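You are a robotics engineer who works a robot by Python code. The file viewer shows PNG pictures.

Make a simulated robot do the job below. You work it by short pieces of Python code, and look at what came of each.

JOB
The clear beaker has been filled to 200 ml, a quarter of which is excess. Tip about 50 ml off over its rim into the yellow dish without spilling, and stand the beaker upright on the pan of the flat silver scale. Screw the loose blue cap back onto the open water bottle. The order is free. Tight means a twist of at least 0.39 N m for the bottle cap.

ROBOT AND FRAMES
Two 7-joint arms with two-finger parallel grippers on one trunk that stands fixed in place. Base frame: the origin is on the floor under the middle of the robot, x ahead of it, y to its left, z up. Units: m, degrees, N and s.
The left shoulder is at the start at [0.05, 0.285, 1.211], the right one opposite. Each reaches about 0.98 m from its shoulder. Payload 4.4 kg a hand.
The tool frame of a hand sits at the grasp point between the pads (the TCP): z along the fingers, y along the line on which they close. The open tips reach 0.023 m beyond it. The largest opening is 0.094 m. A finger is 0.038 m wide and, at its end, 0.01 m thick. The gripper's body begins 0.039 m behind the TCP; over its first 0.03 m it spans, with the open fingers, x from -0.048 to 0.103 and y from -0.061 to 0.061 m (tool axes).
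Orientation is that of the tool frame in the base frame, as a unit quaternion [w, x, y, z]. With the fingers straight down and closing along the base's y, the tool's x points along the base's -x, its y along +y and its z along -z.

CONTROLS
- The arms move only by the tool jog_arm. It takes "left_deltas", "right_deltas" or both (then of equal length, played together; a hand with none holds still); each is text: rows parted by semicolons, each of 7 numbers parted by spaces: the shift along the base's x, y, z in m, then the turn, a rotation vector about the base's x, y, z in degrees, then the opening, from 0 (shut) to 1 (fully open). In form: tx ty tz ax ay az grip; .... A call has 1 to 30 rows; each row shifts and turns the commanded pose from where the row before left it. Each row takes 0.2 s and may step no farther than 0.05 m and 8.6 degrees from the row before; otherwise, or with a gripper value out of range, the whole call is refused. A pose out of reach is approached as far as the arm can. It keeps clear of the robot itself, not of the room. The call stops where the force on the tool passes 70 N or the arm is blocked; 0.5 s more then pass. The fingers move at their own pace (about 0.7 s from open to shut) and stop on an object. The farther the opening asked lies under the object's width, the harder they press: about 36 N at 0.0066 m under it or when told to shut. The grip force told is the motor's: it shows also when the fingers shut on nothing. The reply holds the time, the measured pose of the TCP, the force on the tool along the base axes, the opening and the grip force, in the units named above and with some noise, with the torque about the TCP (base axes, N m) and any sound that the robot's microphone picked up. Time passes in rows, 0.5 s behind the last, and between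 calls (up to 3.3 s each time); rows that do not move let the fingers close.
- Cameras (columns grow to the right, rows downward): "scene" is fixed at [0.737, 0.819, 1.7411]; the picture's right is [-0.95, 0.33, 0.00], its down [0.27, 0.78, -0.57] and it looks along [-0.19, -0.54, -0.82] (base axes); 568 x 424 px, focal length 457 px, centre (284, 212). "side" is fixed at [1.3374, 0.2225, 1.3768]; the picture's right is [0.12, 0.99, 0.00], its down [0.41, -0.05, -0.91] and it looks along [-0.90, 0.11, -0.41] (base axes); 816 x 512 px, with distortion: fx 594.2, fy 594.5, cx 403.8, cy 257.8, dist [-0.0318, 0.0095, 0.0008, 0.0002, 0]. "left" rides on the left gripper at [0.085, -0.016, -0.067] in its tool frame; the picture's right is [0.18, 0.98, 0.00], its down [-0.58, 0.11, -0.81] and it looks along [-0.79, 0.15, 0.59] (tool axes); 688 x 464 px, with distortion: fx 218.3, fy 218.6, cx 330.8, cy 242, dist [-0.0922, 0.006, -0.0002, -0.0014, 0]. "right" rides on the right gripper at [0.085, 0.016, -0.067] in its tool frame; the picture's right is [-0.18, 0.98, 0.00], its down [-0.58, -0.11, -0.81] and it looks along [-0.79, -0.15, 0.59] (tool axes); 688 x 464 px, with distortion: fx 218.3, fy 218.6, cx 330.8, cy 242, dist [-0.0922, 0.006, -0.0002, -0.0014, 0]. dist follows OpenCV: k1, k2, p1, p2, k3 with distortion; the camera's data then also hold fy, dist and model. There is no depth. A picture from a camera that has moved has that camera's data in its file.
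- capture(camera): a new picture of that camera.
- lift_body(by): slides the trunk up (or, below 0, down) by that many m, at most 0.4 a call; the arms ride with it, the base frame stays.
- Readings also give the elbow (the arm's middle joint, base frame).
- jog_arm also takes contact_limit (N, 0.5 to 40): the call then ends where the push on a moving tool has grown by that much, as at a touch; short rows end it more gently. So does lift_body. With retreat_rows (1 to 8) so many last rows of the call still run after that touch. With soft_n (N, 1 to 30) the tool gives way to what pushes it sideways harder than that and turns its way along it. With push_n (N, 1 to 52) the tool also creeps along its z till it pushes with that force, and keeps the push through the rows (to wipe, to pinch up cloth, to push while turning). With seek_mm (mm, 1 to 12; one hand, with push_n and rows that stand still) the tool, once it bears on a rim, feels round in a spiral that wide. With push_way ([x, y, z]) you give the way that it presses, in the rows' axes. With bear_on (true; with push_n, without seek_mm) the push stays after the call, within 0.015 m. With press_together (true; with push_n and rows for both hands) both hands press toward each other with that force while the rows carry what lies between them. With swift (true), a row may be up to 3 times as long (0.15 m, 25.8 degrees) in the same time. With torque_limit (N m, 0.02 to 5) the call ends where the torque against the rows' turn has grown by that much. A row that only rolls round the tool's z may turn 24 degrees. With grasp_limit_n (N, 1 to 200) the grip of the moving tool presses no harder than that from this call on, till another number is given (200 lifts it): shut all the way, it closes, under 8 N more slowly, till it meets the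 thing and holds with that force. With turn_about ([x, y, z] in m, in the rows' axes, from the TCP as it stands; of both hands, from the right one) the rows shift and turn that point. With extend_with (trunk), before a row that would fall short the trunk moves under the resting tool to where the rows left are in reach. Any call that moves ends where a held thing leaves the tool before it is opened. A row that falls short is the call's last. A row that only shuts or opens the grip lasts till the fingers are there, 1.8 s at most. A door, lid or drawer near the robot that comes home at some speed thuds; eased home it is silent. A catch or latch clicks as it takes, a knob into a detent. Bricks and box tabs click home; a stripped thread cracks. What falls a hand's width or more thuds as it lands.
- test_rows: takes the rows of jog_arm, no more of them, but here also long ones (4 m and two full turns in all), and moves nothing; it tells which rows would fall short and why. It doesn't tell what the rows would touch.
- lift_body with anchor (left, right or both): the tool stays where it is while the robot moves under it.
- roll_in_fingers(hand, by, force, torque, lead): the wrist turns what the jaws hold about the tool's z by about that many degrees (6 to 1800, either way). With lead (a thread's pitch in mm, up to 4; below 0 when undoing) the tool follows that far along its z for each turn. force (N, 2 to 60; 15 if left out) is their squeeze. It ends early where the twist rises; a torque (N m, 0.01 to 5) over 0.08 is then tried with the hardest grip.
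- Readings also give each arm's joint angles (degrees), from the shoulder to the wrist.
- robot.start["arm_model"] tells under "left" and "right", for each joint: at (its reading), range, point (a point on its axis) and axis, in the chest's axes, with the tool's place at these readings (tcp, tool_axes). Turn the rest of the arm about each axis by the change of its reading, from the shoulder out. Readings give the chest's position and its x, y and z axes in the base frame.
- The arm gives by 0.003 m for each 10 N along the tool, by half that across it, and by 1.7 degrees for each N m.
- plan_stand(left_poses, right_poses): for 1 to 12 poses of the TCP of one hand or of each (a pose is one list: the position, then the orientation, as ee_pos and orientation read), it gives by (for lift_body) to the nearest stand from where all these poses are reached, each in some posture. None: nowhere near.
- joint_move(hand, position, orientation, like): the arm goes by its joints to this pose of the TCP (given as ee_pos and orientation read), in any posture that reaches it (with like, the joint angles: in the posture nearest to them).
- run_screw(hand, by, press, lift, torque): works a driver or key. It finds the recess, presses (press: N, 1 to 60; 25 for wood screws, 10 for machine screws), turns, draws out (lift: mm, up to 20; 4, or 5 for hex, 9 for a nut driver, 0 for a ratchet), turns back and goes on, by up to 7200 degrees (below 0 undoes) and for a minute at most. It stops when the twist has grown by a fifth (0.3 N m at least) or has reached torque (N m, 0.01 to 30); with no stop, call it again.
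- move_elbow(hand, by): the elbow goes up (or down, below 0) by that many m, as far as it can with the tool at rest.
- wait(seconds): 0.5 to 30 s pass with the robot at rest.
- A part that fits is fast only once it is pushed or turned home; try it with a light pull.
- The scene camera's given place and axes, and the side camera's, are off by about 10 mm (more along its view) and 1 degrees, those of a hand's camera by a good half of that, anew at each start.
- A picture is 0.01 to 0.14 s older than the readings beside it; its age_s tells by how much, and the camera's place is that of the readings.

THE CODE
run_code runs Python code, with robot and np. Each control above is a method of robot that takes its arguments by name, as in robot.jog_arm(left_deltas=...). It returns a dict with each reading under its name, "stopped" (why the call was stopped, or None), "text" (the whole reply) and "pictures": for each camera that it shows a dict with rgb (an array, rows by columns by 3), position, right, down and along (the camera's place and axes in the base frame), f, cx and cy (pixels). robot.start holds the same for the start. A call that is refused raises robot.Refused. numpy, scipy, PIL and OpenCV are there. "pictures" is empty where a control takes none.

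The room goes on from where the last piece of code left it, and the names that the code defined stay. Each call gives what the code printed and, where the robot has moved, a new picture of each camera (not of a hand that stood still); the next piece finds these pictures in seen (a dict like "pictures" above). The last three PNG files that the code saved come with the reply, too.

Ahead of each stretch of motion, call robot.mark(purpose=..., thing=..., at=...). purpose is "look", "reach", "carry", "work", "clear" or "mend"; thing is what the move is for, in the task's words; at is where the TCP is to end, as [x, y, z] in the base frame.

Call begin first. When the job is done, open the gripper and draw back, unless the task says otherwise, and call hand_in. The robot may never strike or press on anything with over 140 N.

Request:
begin()

```text
The code runs in /workdir/runs/start0.
t: 0.0
left_ee_pos: [0.3757, 0.5496, 1.2685]
left_orientation: [0.0, 0.002, 1.0, 0.0]
left_contact_force: [0.8, -0.6, -0.1]
left_wrist_torque: [-0.04, -0.03, -0.01]
left_opening: 0.0941
left_finger_force: 0.0
left_joint angles: [24.7, 113.7, -7.1, 115.3, 117.8, -97.2, 20.5]
left_elbow: [0.0001, 0.6716, 1.3711]
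right_ee_pos: [0.5037, 0.0878, 1.2441]
right_orientation: [0.001, 0.0, 1.0, 0.0]
right_contact_force: [-0.5, 0.5, 0.3]
right_wrist_torque: [0.01, -0.03, 0.01]
right_opening: 0.094
right_finger_force: 0.0
right_joint angles: [97.7, 3.1, -71.6, 87.9, -82.6, 108.9, -92.7]
right_elbow: [0.4678, -0.2901, 1.2731]
trunk travel left (down, up): [-0.291, 0.273]
chest position: [-0.0002, 0.0005, 1.2115]
chest axes: [[1.0, 0.0, 0.0], [0.0, 1.0, 0.0], [0.0, 0.0, 1.0]]
at 0 s; pictures: scene, right, left, side
```

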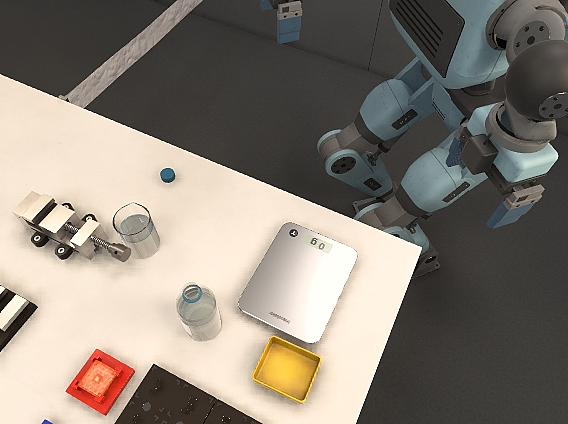

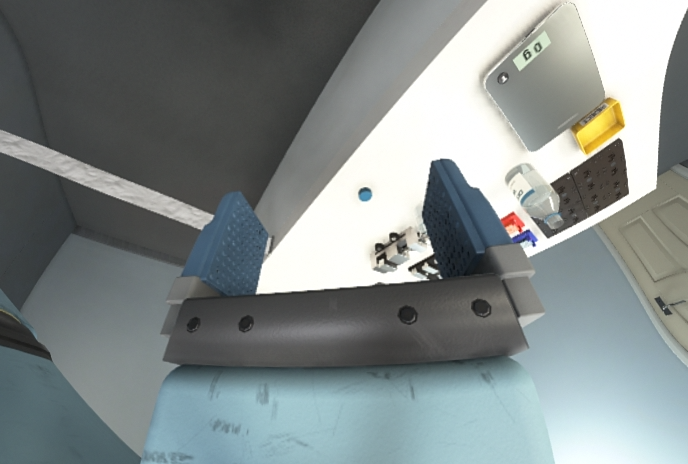

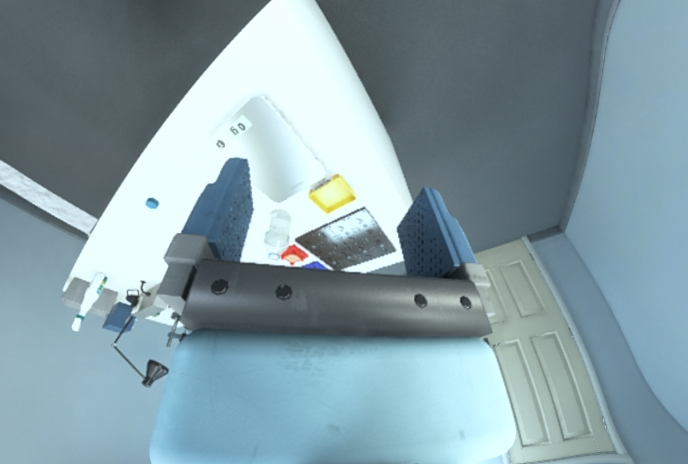

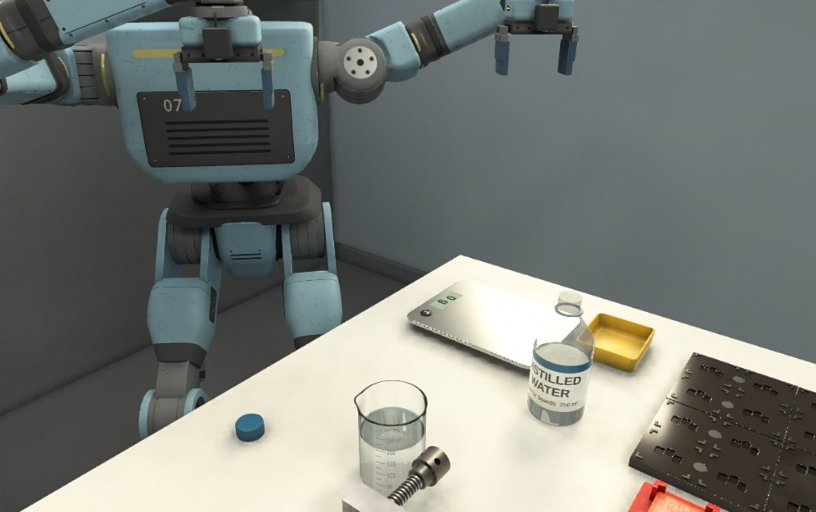

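```python
import cv2, json
from PIL import Image
S=robot.start
print(S.keys())
for k,p in S['pictures'].items():
    print(k,{a:(b if a!='rgb' else b.shape) for a,b in p.items()})
print(S['arm_model'])
def crop(p,box,sc,fn):
    im=Image.fromarray(np.asarray(p['rgb']).astype(np.uint8)).crop(box)
    im=im.resize((int(im.width*sc),int(im.height*sc)),Image.BICUBIC); im.save(fn)
P0=S['pictures']
crop(P0['side'],(200,240,700,512),3,'a.png')
crop(P0['scene'],(0,140,440,424),3.5,'b.png')
crop(P0['right'],(330,0,688,300),4,'c.png')
```

```text
dict_keys(['stopped', 'text', 't', 'left_ee_pos', 'left_orientation', 'left_contact_force', 'left_wrist_torque', 'left_opening', 'left_finger_force', 'left_joint angles', 'left_elbow', 'right_ee_pos', 'right_orientation', 'right_contact_force', 'right_wrist_torque', 'right_opening', 'right_finger_force', 'right_joint angles', 'right_elbow', 'trunk travel left (down, up)', 'chest position', 'chest axes', 'pictures', 'arm_model'])
scene {'position': array([0.737 , 0.819 , 1.7411]), 'right': array([-0.9456,  0.3253,  0.    ]), 'down': array([ 0.2668,  0.7755, -0.5722]), 'along': array([-0.1861, -0.541 , -0.8201]), 'f': 457.4, 'cx': 284.0, 'cy': 212.0, 'age_s': 0.043, 'rgb': (424, 568, 3)}
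right {'position': array([0.4193, 0.1024, 1.3107]), 'right': array([0.1836, 0.983 , 0.0011]), 'down': array([ 0.5809, -0.1094,  0.8065]), 'along': array([ 0.7929, -0.1475, -0.5911]), 'f': 218.3, 'cx': 330.8, 'cy': 242.0, 'fy': 218.6, 'dist': array([-0.0922,  0.006 , -0.0002, -0.0014,  0.    ]), 'model': 'radial', 'age_s': 0.031, 'rgb': (464, 688, 3)}
left {'position': array([0.2902, 0.532 , 1.3352]), 'right': array([-0.185 ,  0.9828,  0.002 ]), 'down': array([0.583 , 0.1081, 0.8052]), 'along': array([ 0.7911,  0.1501, -0.5929]), 'f': 218.3, 'cx': 330.8, 'cy': 242.0, 'fy': 218.6, 'dist': array([-0.0922,  0.006 , -0.0002, -0.0014,  0.    ]), 'model': 'radial', 'age_s': 0.025, 'rgb': (464, 688, 3)}
side {'position': array([1.3374, 0.2225, 1.3768]), 'right': array([0.1221, 0.9925, 0.    ]), 'down': array([ 0.4115, -0.0506, -0.91  ]), 'along': array([-0.9032,  0.1111, -0.4146]), 'f': 594.2, 'cx': 403.8, 'cy': 257.8, 'fy': 594.5, 'dist': array([-0.0318,  0.0095,  0.0008,  0.0002,  0.    ]), 'model': 'radial', 'age_s': 0.053, 'rgb': (512, 816, 3)}
{'left': {'at': [24.67, 113.65, -7.07, 115.31, 117.81, -97.24, 20.48], 'range': [[-66.0, 170.0], [-23.0, 147.0], [-147.0, 147.0], [2.0, 144.0], [-164.0, 164.0], [-115.0, 115.0], [-172.0, 172.0]], 'point': [[0.05, 0.2094, 0.0], [0.05, 0.285, 0.0], [0.0289, 0.4004, 0.0459], [-0.0014, 0.6707, 0.1594], [0.1227, 0.6433, 0.1847], [0.3755, 0.5489, 0.219], [0.3755, 0.5489, 0.164]], 'axis': [[0.0, -1.0, 0.0], [0.9087, 0.0, 0.4174], [0.1675, -0.916, -0.3646], [0.2675, 0.3982, -0.8774], [-0.9294, 0.347, -0.1259], [-0.3498, -0.9368, 0.0], [0.0001, -0.0001, 1.0]], 'slides': [False, False, False, False, False, False, False], 'tcp': [0.3755, 0.5489, 0.057], 'tool_axes': [[-1.0, -0.0001, 0.0001], [-0.0001, 1.0, 0.0001], [-0.0001, 0.0001, -1.0]]}, 'right':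 {'at': [97.74, 3.14, -71.6, 87.89, -82.56, 108.94, -92.75], 'range': [[-66.0, 170.0], [-23.0, 147.0], [-147.0, 147.0], [2.0, 144.0], [-164.0, 164.0], [-115.0, 115.0], [-172.0, 172.0]], 'point': [[0.05, -0.2094, 0.0], [0.05, -0.285, 0.0], [0.1747, -0.2919, 0.0169], [0.4657, -0.289, 0.0629], [0.4913, -0.1699, 0.1068], [0.5037, 0.0871, 0.1951], [0.5037, 0.0871, 0.1401]], 'axis': [[0.0, -1.0, 0.0], [0.1346, 0.0, -0.9909], [0.9894, -0.0547, 0.1344], [-0.1449, -0.3152, 0.9379], [0.0454, 0.9448, 0.3245], [-0.9988, 0.048, -0.0001], [0.0001, -0.0001, -1.0]], 'slides': [False, False, False, False, False, False, False], 'tcp': [0.5037, 0.0871, 0.0331], 'tool_axes': [[-1.0, 0.0001, -0.0001], [0.0001, 1.0, -0.0001], [0.0001, -0.0001, -1.0]]}}
at 0 s; pictures: a.png, b.png, c.png
```

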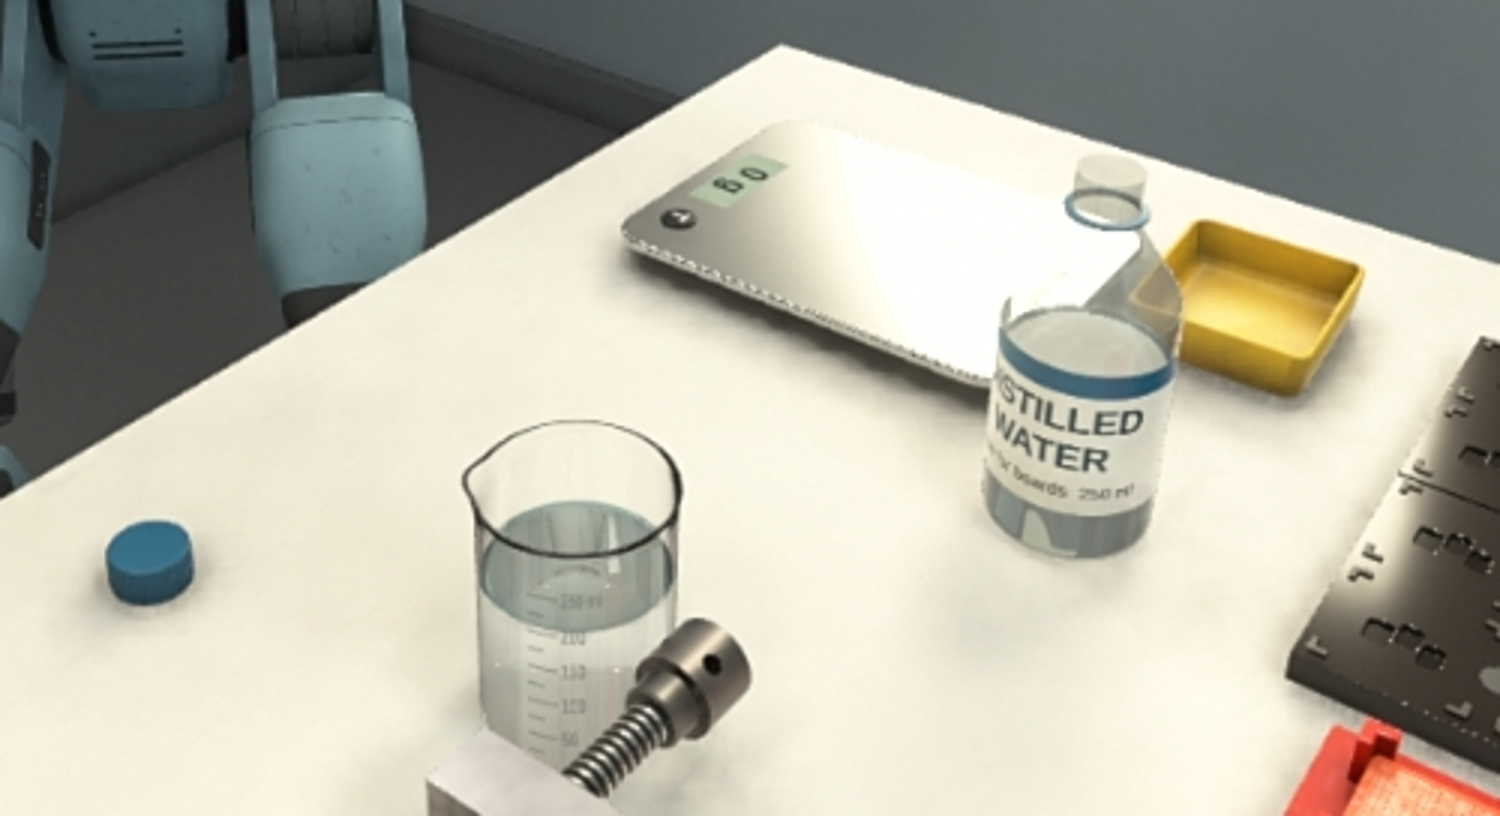

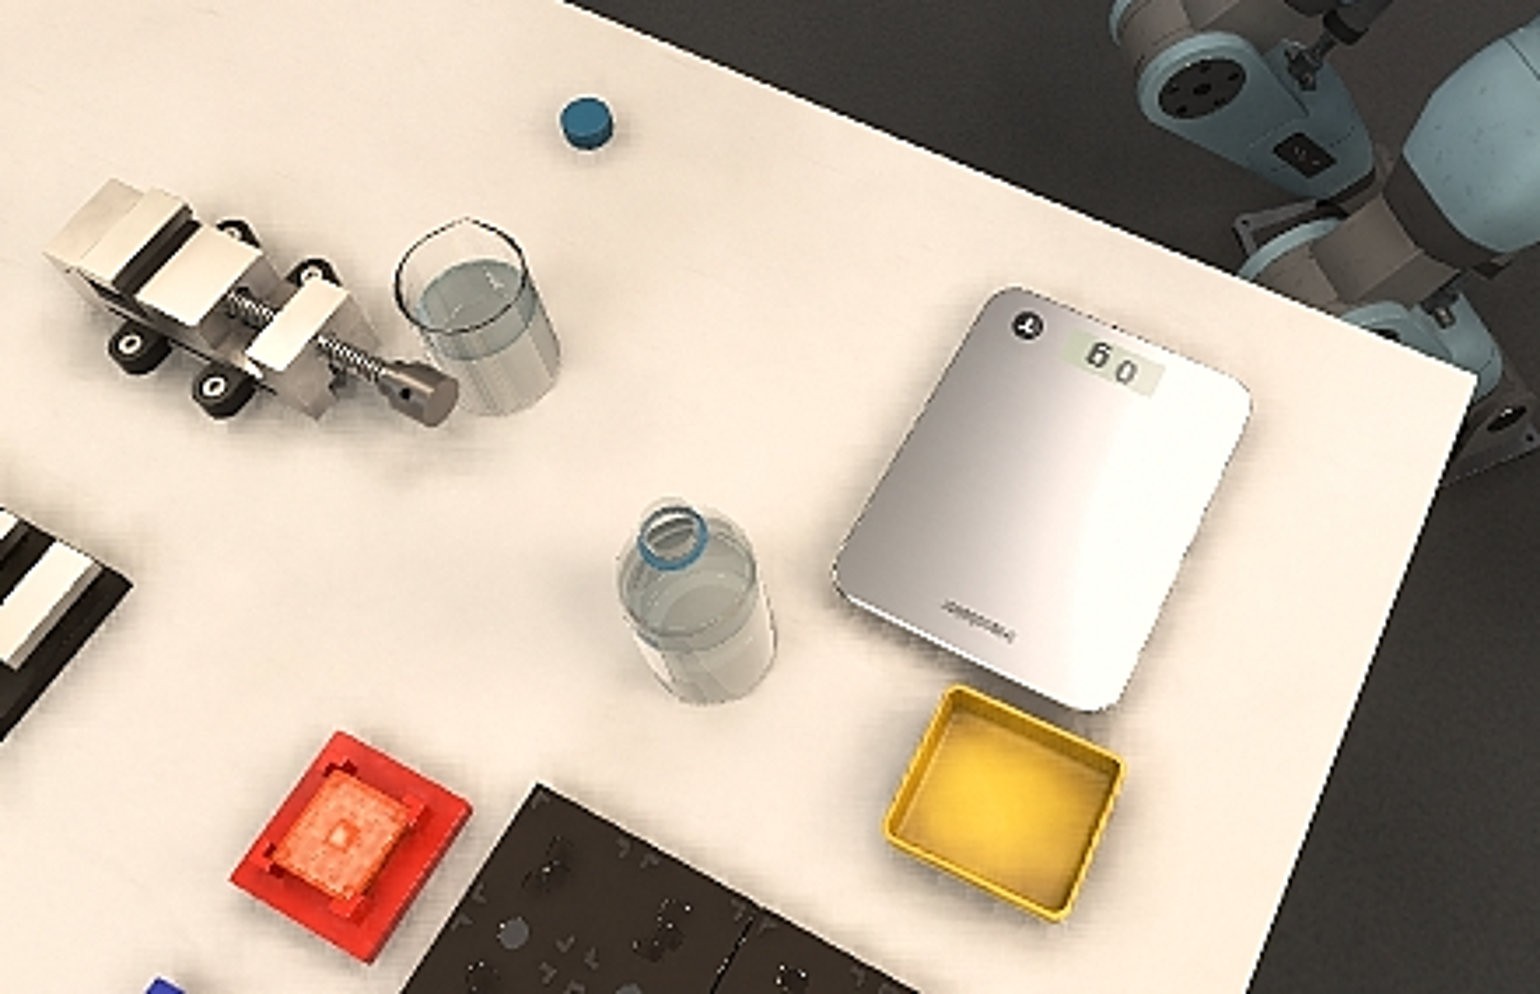

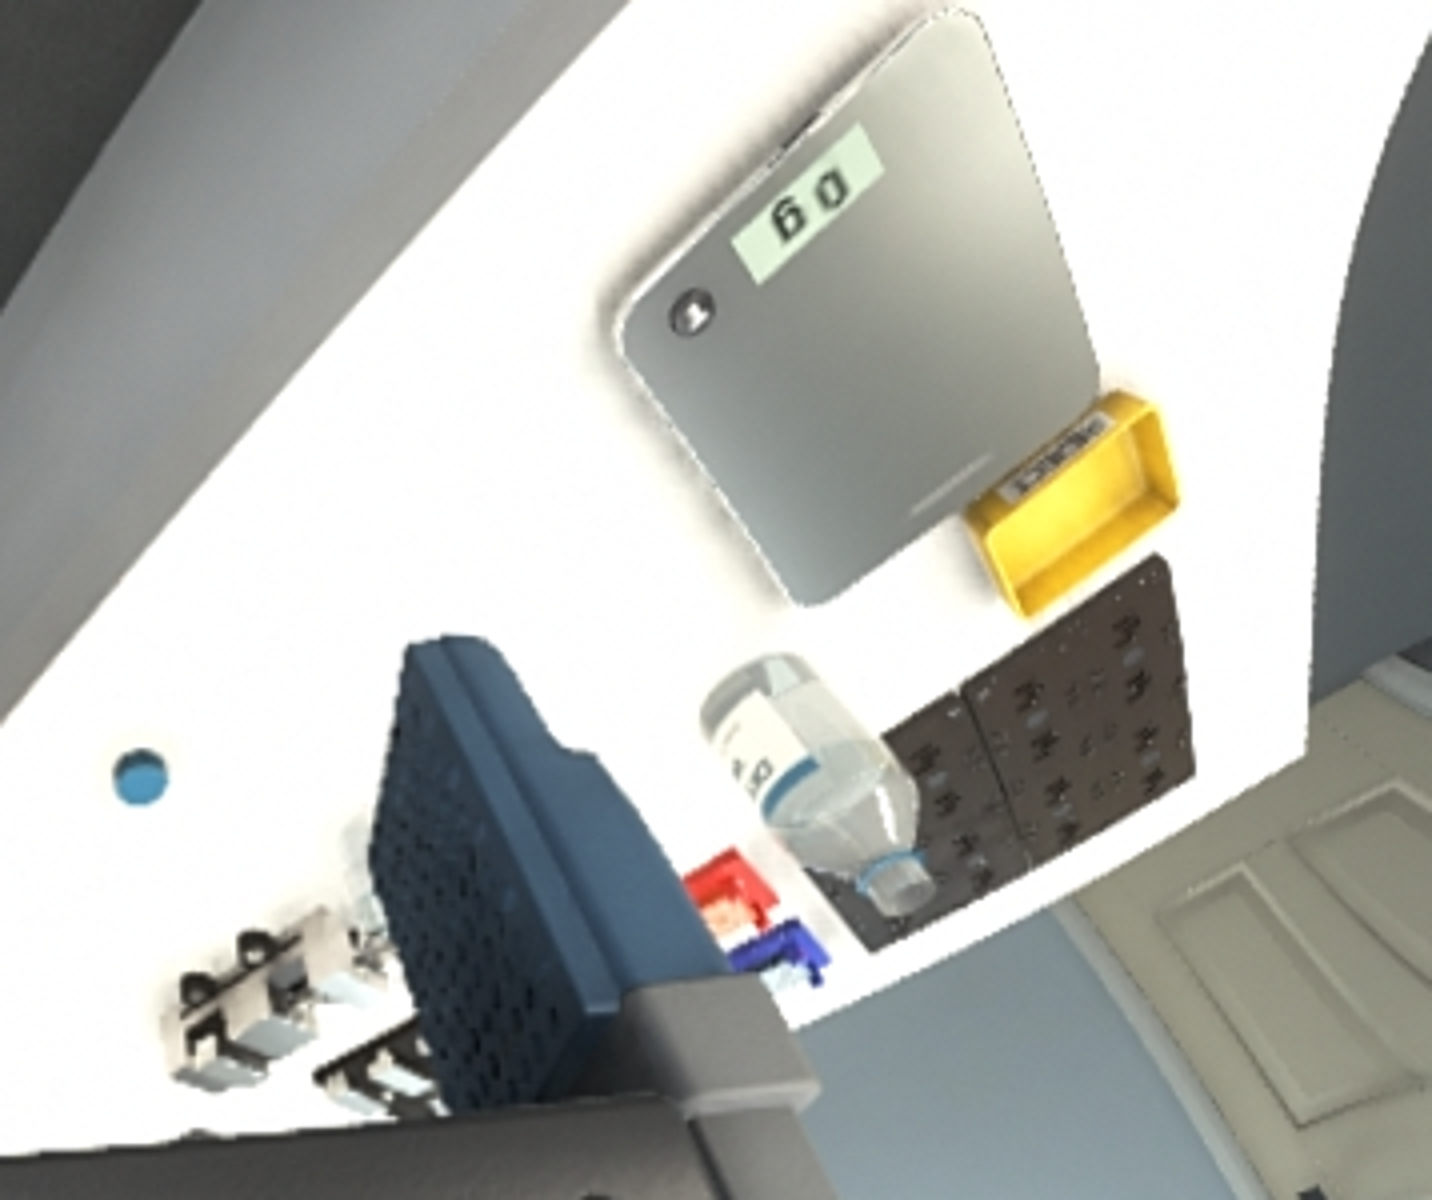

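```python
from scipy.spatial.transform import Rotation as Rot
from scipy.optimize import least_squares
np.set_printoptions(precision=4,suppress=True,linewidth=160)
def camR(p): return np.array([p['right'],p['down'],p['along']],float)
def K(p): return np.array([[p['f'],0,p['cx']],[0,p.get('fy',p['f']),p['cy']],[0,0,1.]])
def D(p): return np.array(p.get('dist',np.zeros(5)),float)
def proj(p,X):
    X=np.atleast_2d(np.array(X,float)); c=(X-p['position'])@camR(p).T
    x=c[:,0]/c[:,2];y=c[:,1]/c[:,2];k1,k2,p1,p2,k3=D(p);r2=x*x+y*y
    s=1+k1*r2+k2*r2*r2+k3*r2**3
    xd=x*s+2*p1*x*y+p2*(r2+2*x*x); yd=y*s+p1*(r2+2*y*y)+2*p2*x*y
    return np.c_[p['f']*xd+p['cx'],p.get('fy',p['f'])*yd+p['cy']]
def ray(p,uv):
    xd=(uv[0]-p['cx'])/p['f']; yd=(uv[1]-p['cy'])/p.get('fy',p['f'])
    k1,k2,p1,p2,k3=D(p);x,y=xd,yd
    for i in range(100):
        r2=x*x+y*y; s=1+k1*r2+k2*r2*r2+k3*r2**3
        x=(xd-2*p1*x*y-p2*(r2+2*x*x))/s; y=(yd-p1*(r2+2*y*y)-2*p2*x*y)/s
    d=camR(p).T@np.array([x,y,1]); return d/np.linalg.norm(d)
def onz(p,uv,z):
    d=ray(p,uv); return p['position']+d*(z-p['position'][2])/d[2]
def tri(obs):
    A=np.zeros((3,3));b=np.zeros(3)
    for p,uv in obs:
        d=ray(p,uv);M=np.eye(3)-np.outer(d,d);A+=M;b+=M@p['position']
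    X=np.linalg.solve(A,b)
    return X,[np.round(proj(p,X)[0]-uv,1) for p,uv in obs]
from PIL import ImageDraw
def zoom(p,box,sc,fn=None,pts=None,grid=10,lines=None):
    im=Image.fromarray(np.asarray(p['rgb']).astype(np.uint8)).crop(box)
    im=im.resize((int(im.width*sc),int(im.height*sc)),Image.BICUBIC); d=ImageDraw.Draw(im)
    f=lambda u,v:((u+0.5-box[0])*sc,(v+0.5-box[1])*sc)
    if grid:
        for u in range(-(-box[0]//grid)*grid,box[2],grid):
            x,_=f(u,0); d.line([x,0,x,8],fill=(255,0,0)); d.text((x+2,8),str(u),fill=(255,0,0))
        for v in range(-(-box[1]//grid)*grid,box[3],grid):
            _,y=f(0,v); d.line([0,y,8,y],fill=(255,0,0)); d.text((10,y-5),str(v),fill=(255,0,0))
        for u in range(-(-box[0]//grid)*grid,box[2],grid):
            for v in range(-(-box[1]//grid)*grid,box[3],grid):
                x,y=f(u,v); d.ellipse([x-1,y-1,x+1,y+1],fill=(255,0,0))
    if pts is not None:
        for u,v in pts:
            x,y=f(u,v); d.ellipse([x-1.5,y-1.5,x+1.5,y+1.5],fill=(0,200,0))
    if fn: im.save(fn)
    return im
def tile(ims,fn,cols=None):
    cols=cols or len(ims); rows=-(-len(ims)//cols)
    w=max(i.width for i in ims);h=max(i.height for i in ims)
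    T=Image.new('RGB',(w*cols,h*rows))
    for k,i in enumerate(ims): T.paste(i,((k%cols)*w,(k//cols)*h))
    T.save(fn)
print('cap',tri([(P0['scene'],(167.5,173.5)),(P0['side'],(249.5,422)),(P0['right'],(365,195)),(P0['left'],(152,203))]))
print('corner',tri([(P0['scene'],(421.5,247)),(P0['side'],(460.5,254.5))]))
print('neck ring',tri([(P0['scene'],(192,293)),(P0['side'],(569,309)),(P0['right'],(552,218))]))
print('beaker rim',tri([(P0['scene'],(131.5,219)),(P0['side'],(392,402))]))
print('button',tri([(P0['scene'],(293,232.5)),(P0['side'],(425.5,312.5)),(P0['right'],(502.5,77.5))]))
tile([zoom(P0['scene'],(230,210,370,410),5),zoom(P0['side'],(400,245,670,435),5)],'a.png')
tile([zoom(P0['right'],(470,0,670,260),4),zoom(P0['left'],(130,60,420,290),4)],'b.png')
```

```text
cap (array([0.7706, 0.1112, 0.9216]), [array([2.2, 7.5]), array([-0.2, -3.5]), array([-3.2, -0.4]), array([-3.2,  3.4])])
corner (array([0.3079, 0.4551, 0.9094]), [array([-0.4,  2.8]), array([-2.4, -1.9])])
neck ring (array([0.7755, 0.4756, 1.0498]), [array([1.2, 4.6]), array([-3.9, -3.9]), array([-2.3,  1.4])])
beaker rim (array([0.8584, 0.2629, 1.0061]), [array([-1. ,  4.3]), array([-6.6, -5.3])])
button (array([0.5549, 0.3479, 0.9304]), [array([0.1, 3.5]), array([-2.7, -3.6]), array([-1.7,  0.9])])
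at 0 s; pictures: none, as the robot has not moved
```

View /workdir/runs/start0/a.png

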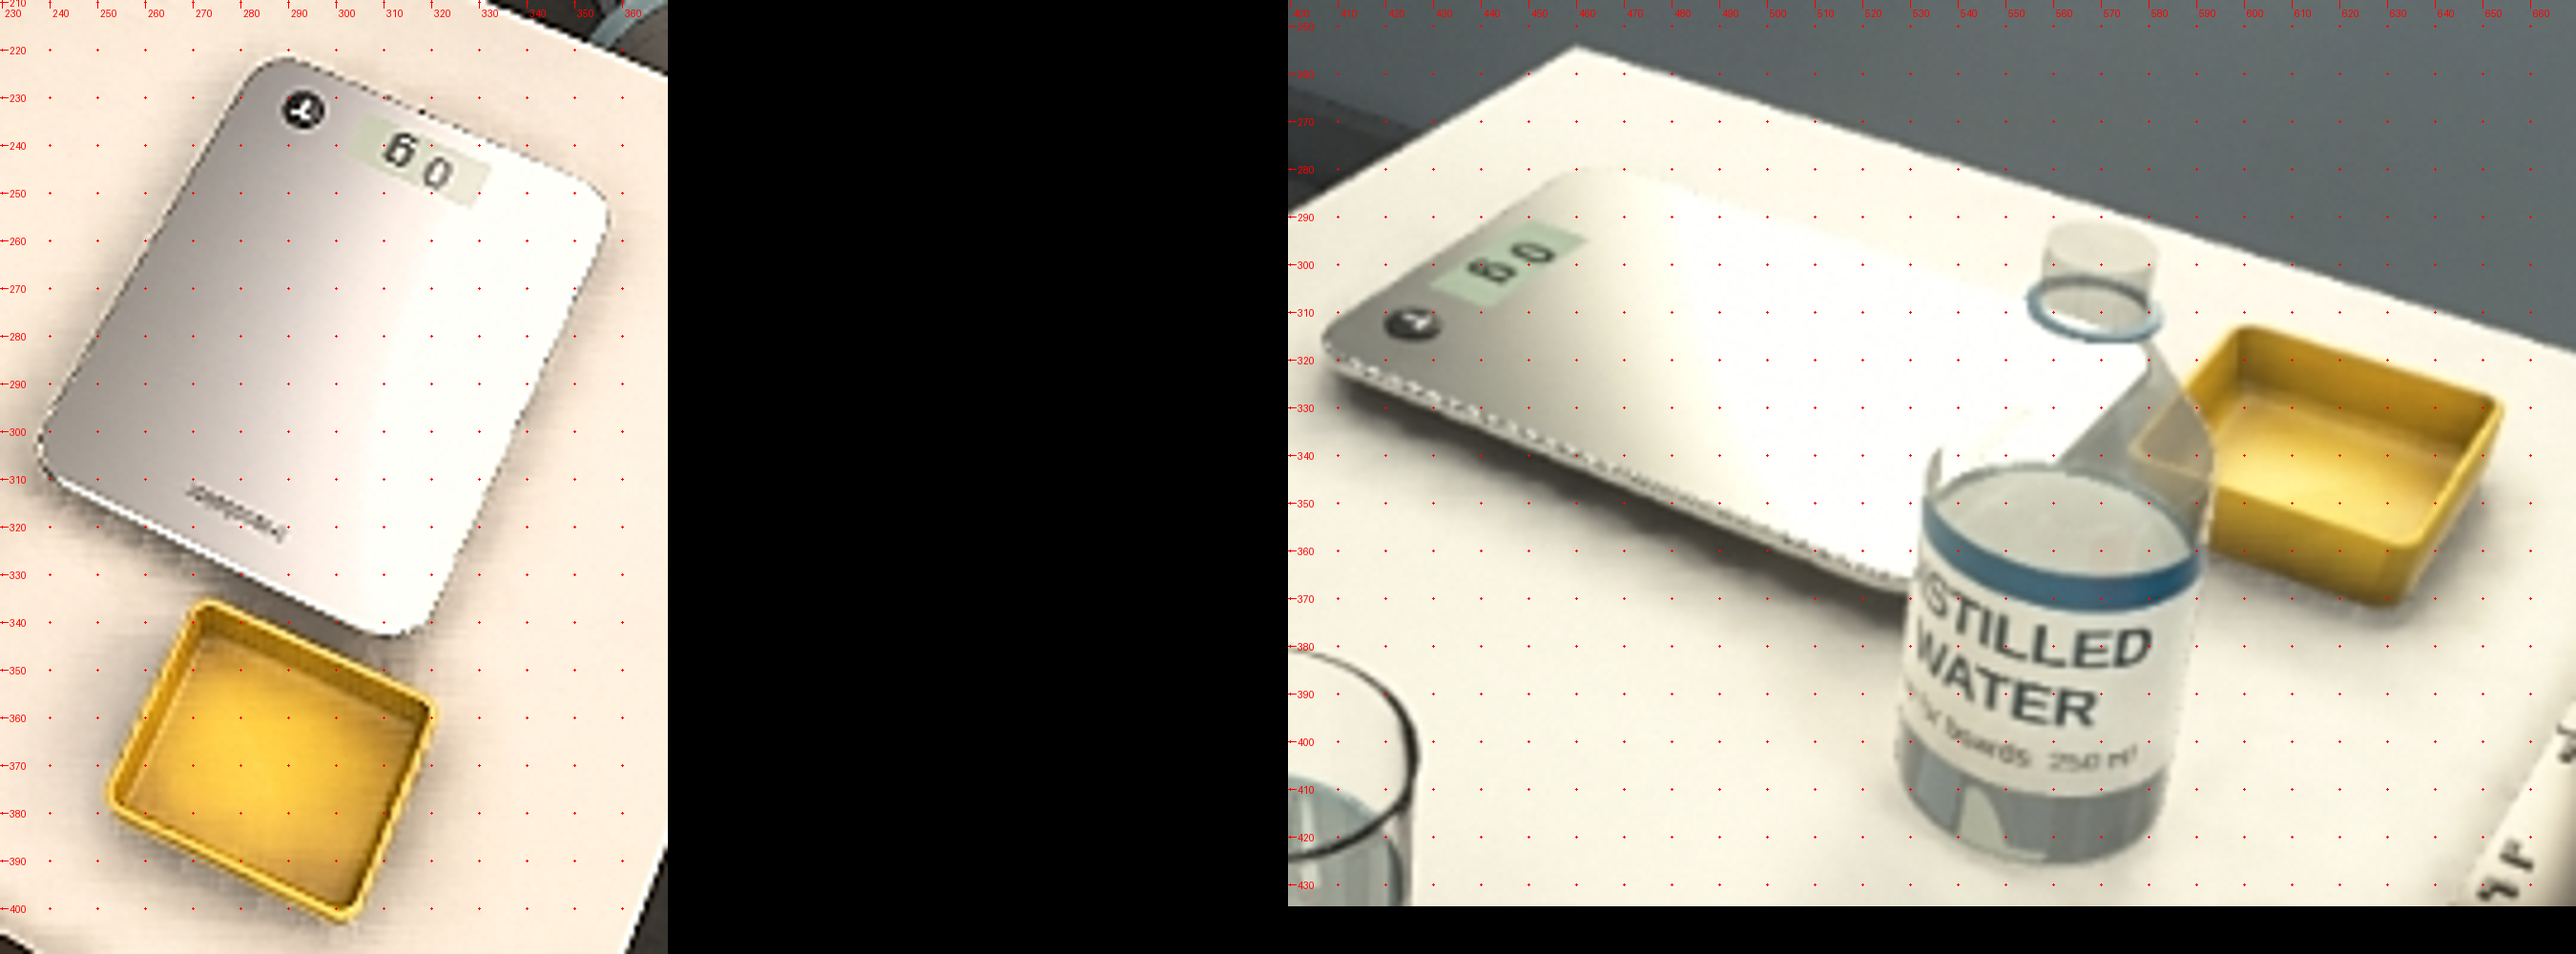

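View /workdir/runs/start0/b.png

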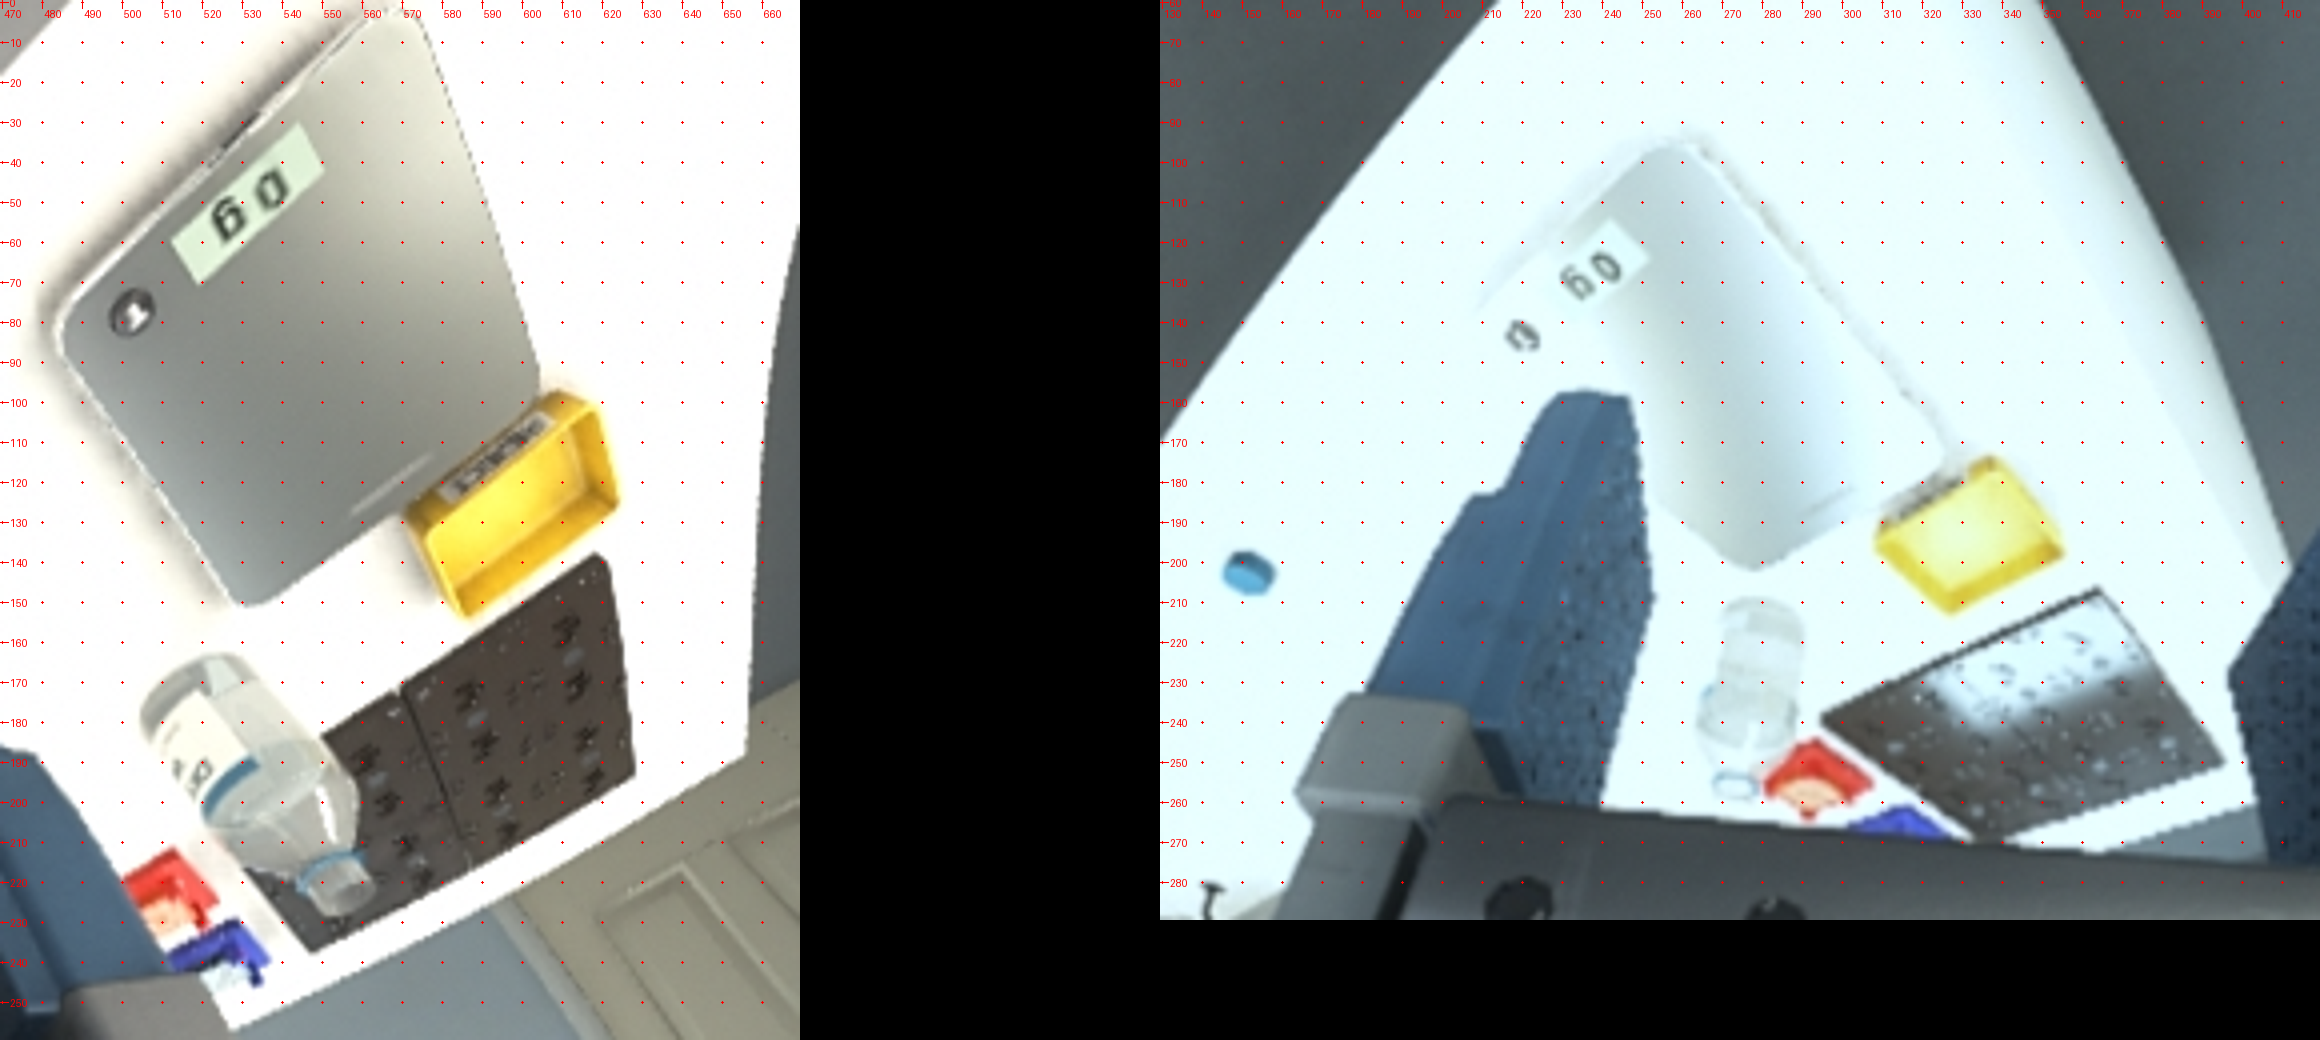

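```python
def Rq(q): return Rot.from_quat([q[1],q[2],q[3],q[0]])
def qR(R):
    q=R.as_quat(); return [q[3],q[0],q[1],q[2]]
def tips(r,h):
    R=Rq(r[h+'_orientation']);p=np.array(r[h+'_ee_pos']);o=r[h+'_opening']/2
    L=[]
    for s in(-1,1):
        for x in(-.019,.019):
            for y in(o,o+.01):
                L.append(p+R.apply([x,s*y,.023]))
    return np.array(L)
def avgcap(cam,n=4):
    ps=[robot.capture(camera=cam)['pictures'][cam] for i in range(n)]
    p=dict(ps[-1]); p['rgb']=np.mean([q['rgb'] for q in ps],0)
    for k in('position','right','down','along'): p[k]=np.mean([q[k] for q in ps],0)
    return p
A0={c:avgcap(c) for c in ('scene','side','left','right')}
tile([zoom(A0['side'],(160,30,290,125),7,pts=proj(A0['side'],tips(S,'right'))),zoom(A0['side'],(475,0,605,95),7,pts=proj(A0['side'],tips(S,'left')))],'a.png')
tile([zoom(A0['scene'],(245,0,325,70),10,pts=proj(A0['scene'],tips(S,'right'))),zoom(A0['scene'],(470,165,560,245),10,pts=proj(A0['scene'],tips(S,'left')))],'b.png')
tile([zoom(A0['right'],(160,140,550,340),4,pts=proj(A0['right'],tips(S,'right')),grid=20),zoom(A0['left'],(140,140,530,340),4,pts=proj(A0['left'],tips(S,'left')),grid=20)],'c.png',1)
```

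```text
at 0 s; pictures: a.png, b.png, c.png
```

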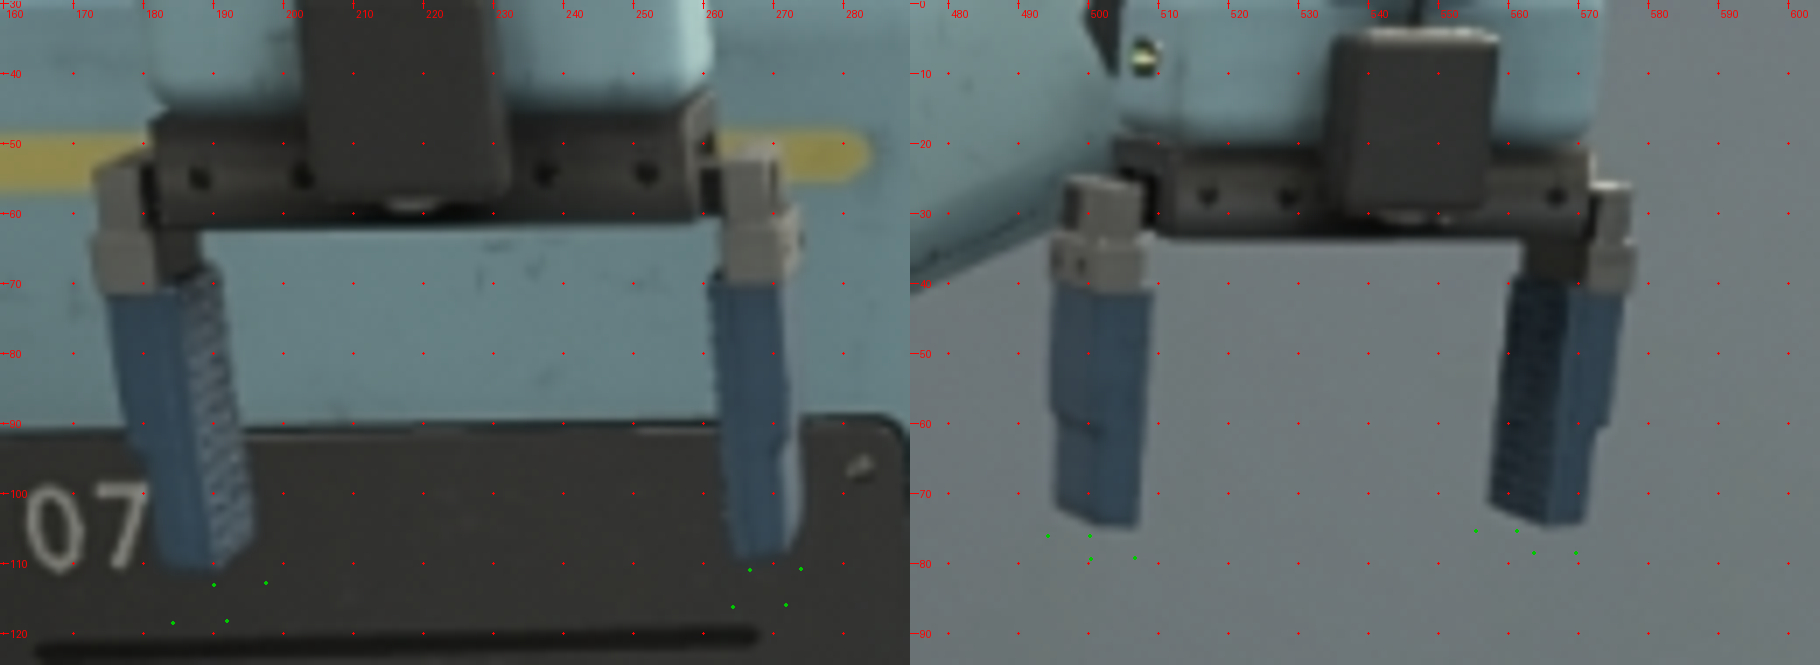

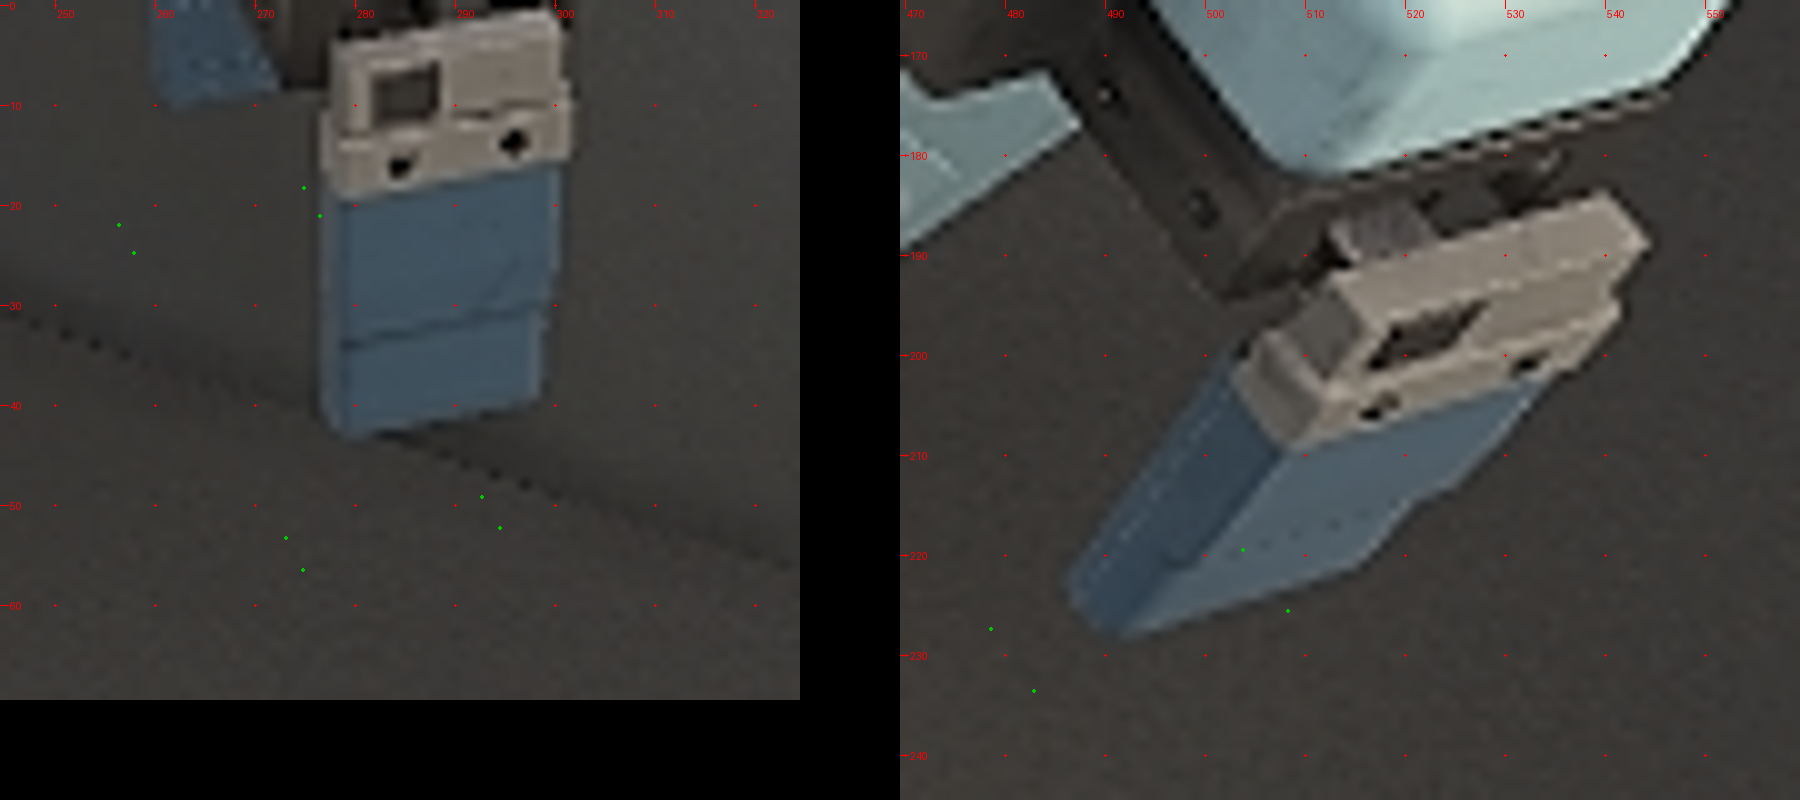

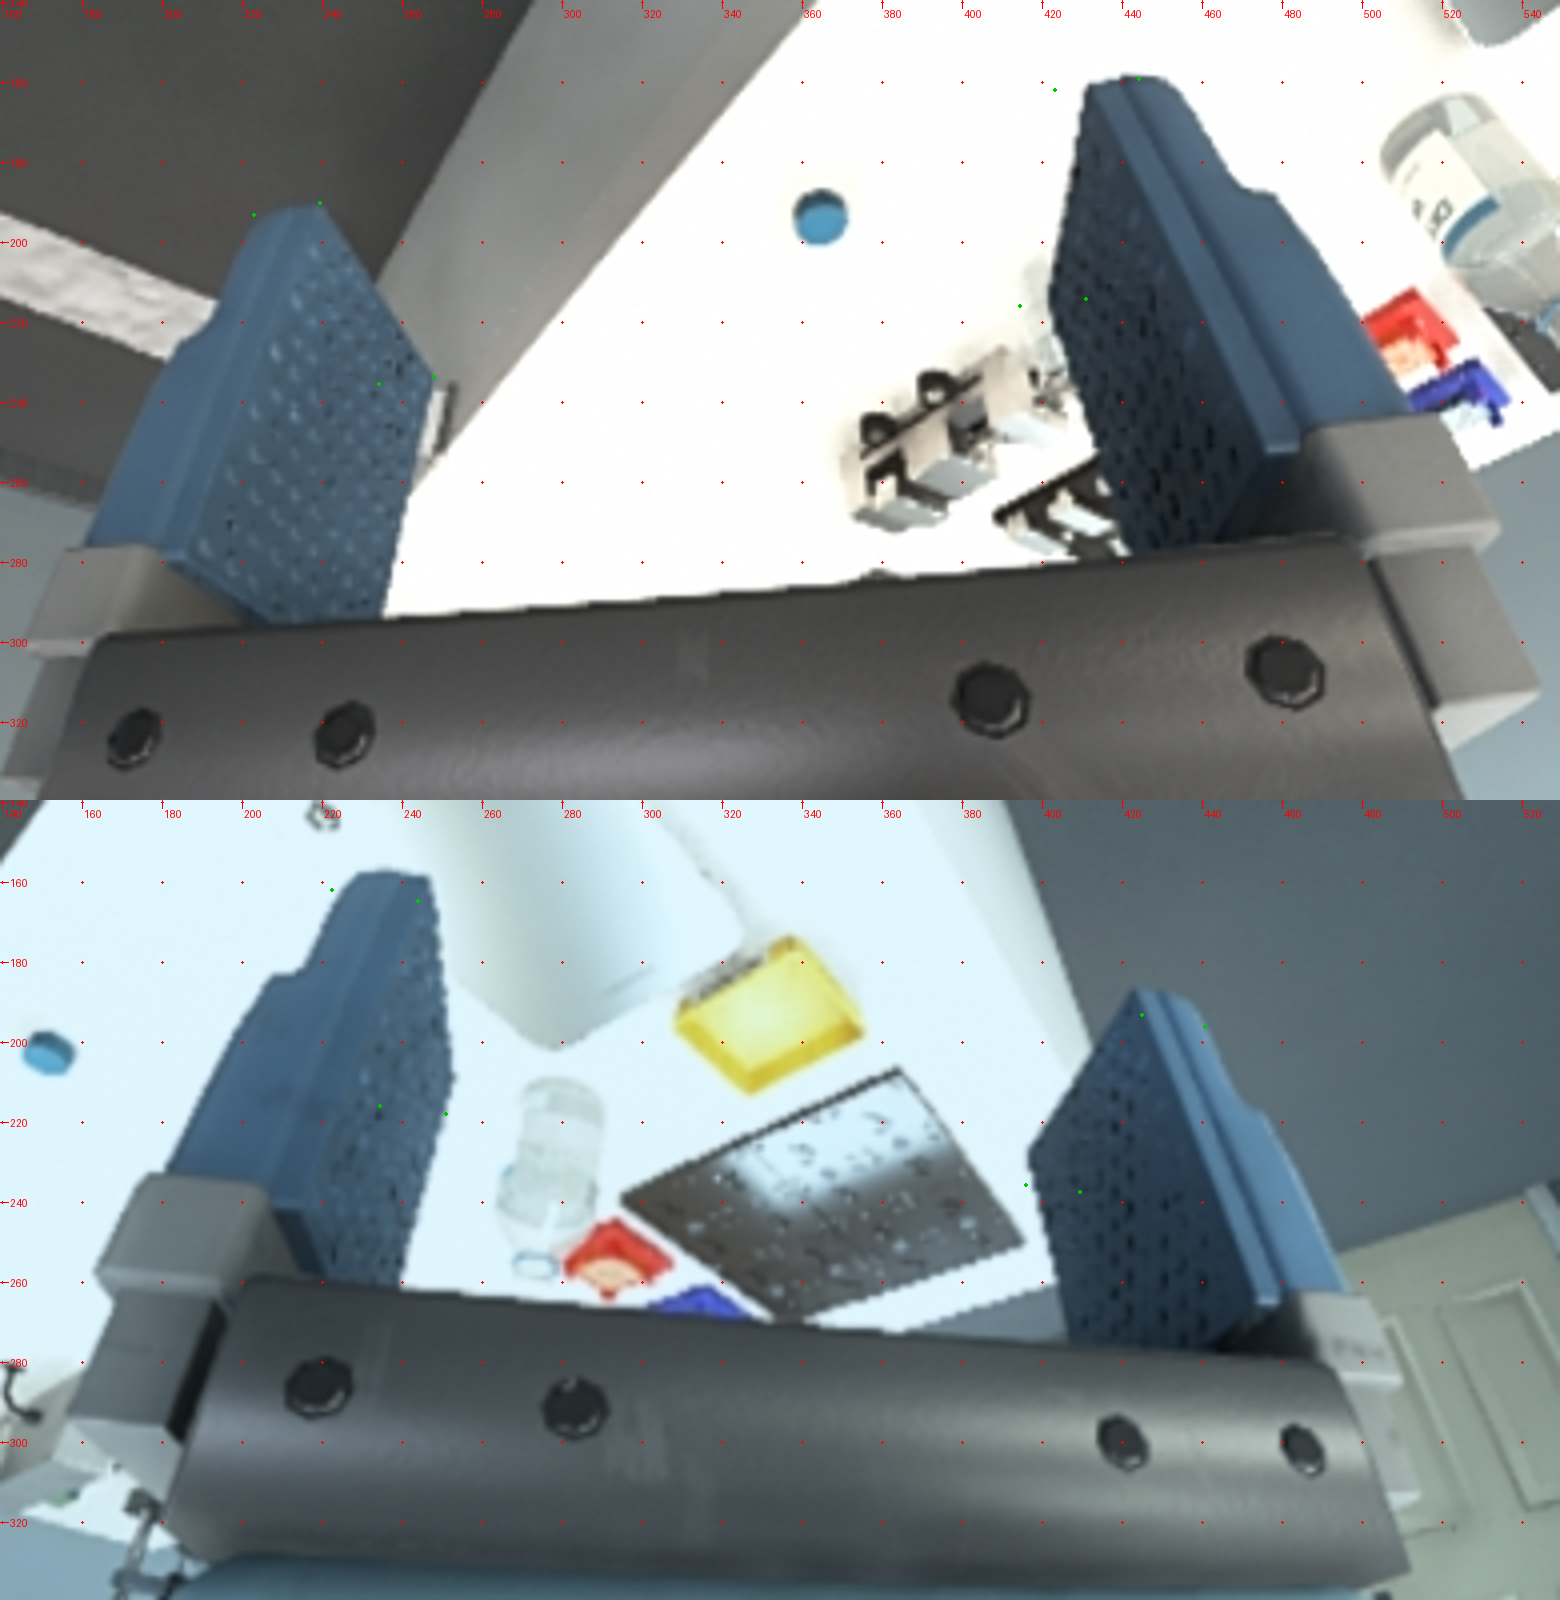

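```python
zoom(A0['scene'],(85,155,235,285),10,'a.png')
zoom(A0['side'],(220,370,470,512),8,'b.png')
zoom(A0['scene'],(60,270,240,424),8,'c.png')
```

```text
at 0 s; pictures: a.png, b.png, c.png
```

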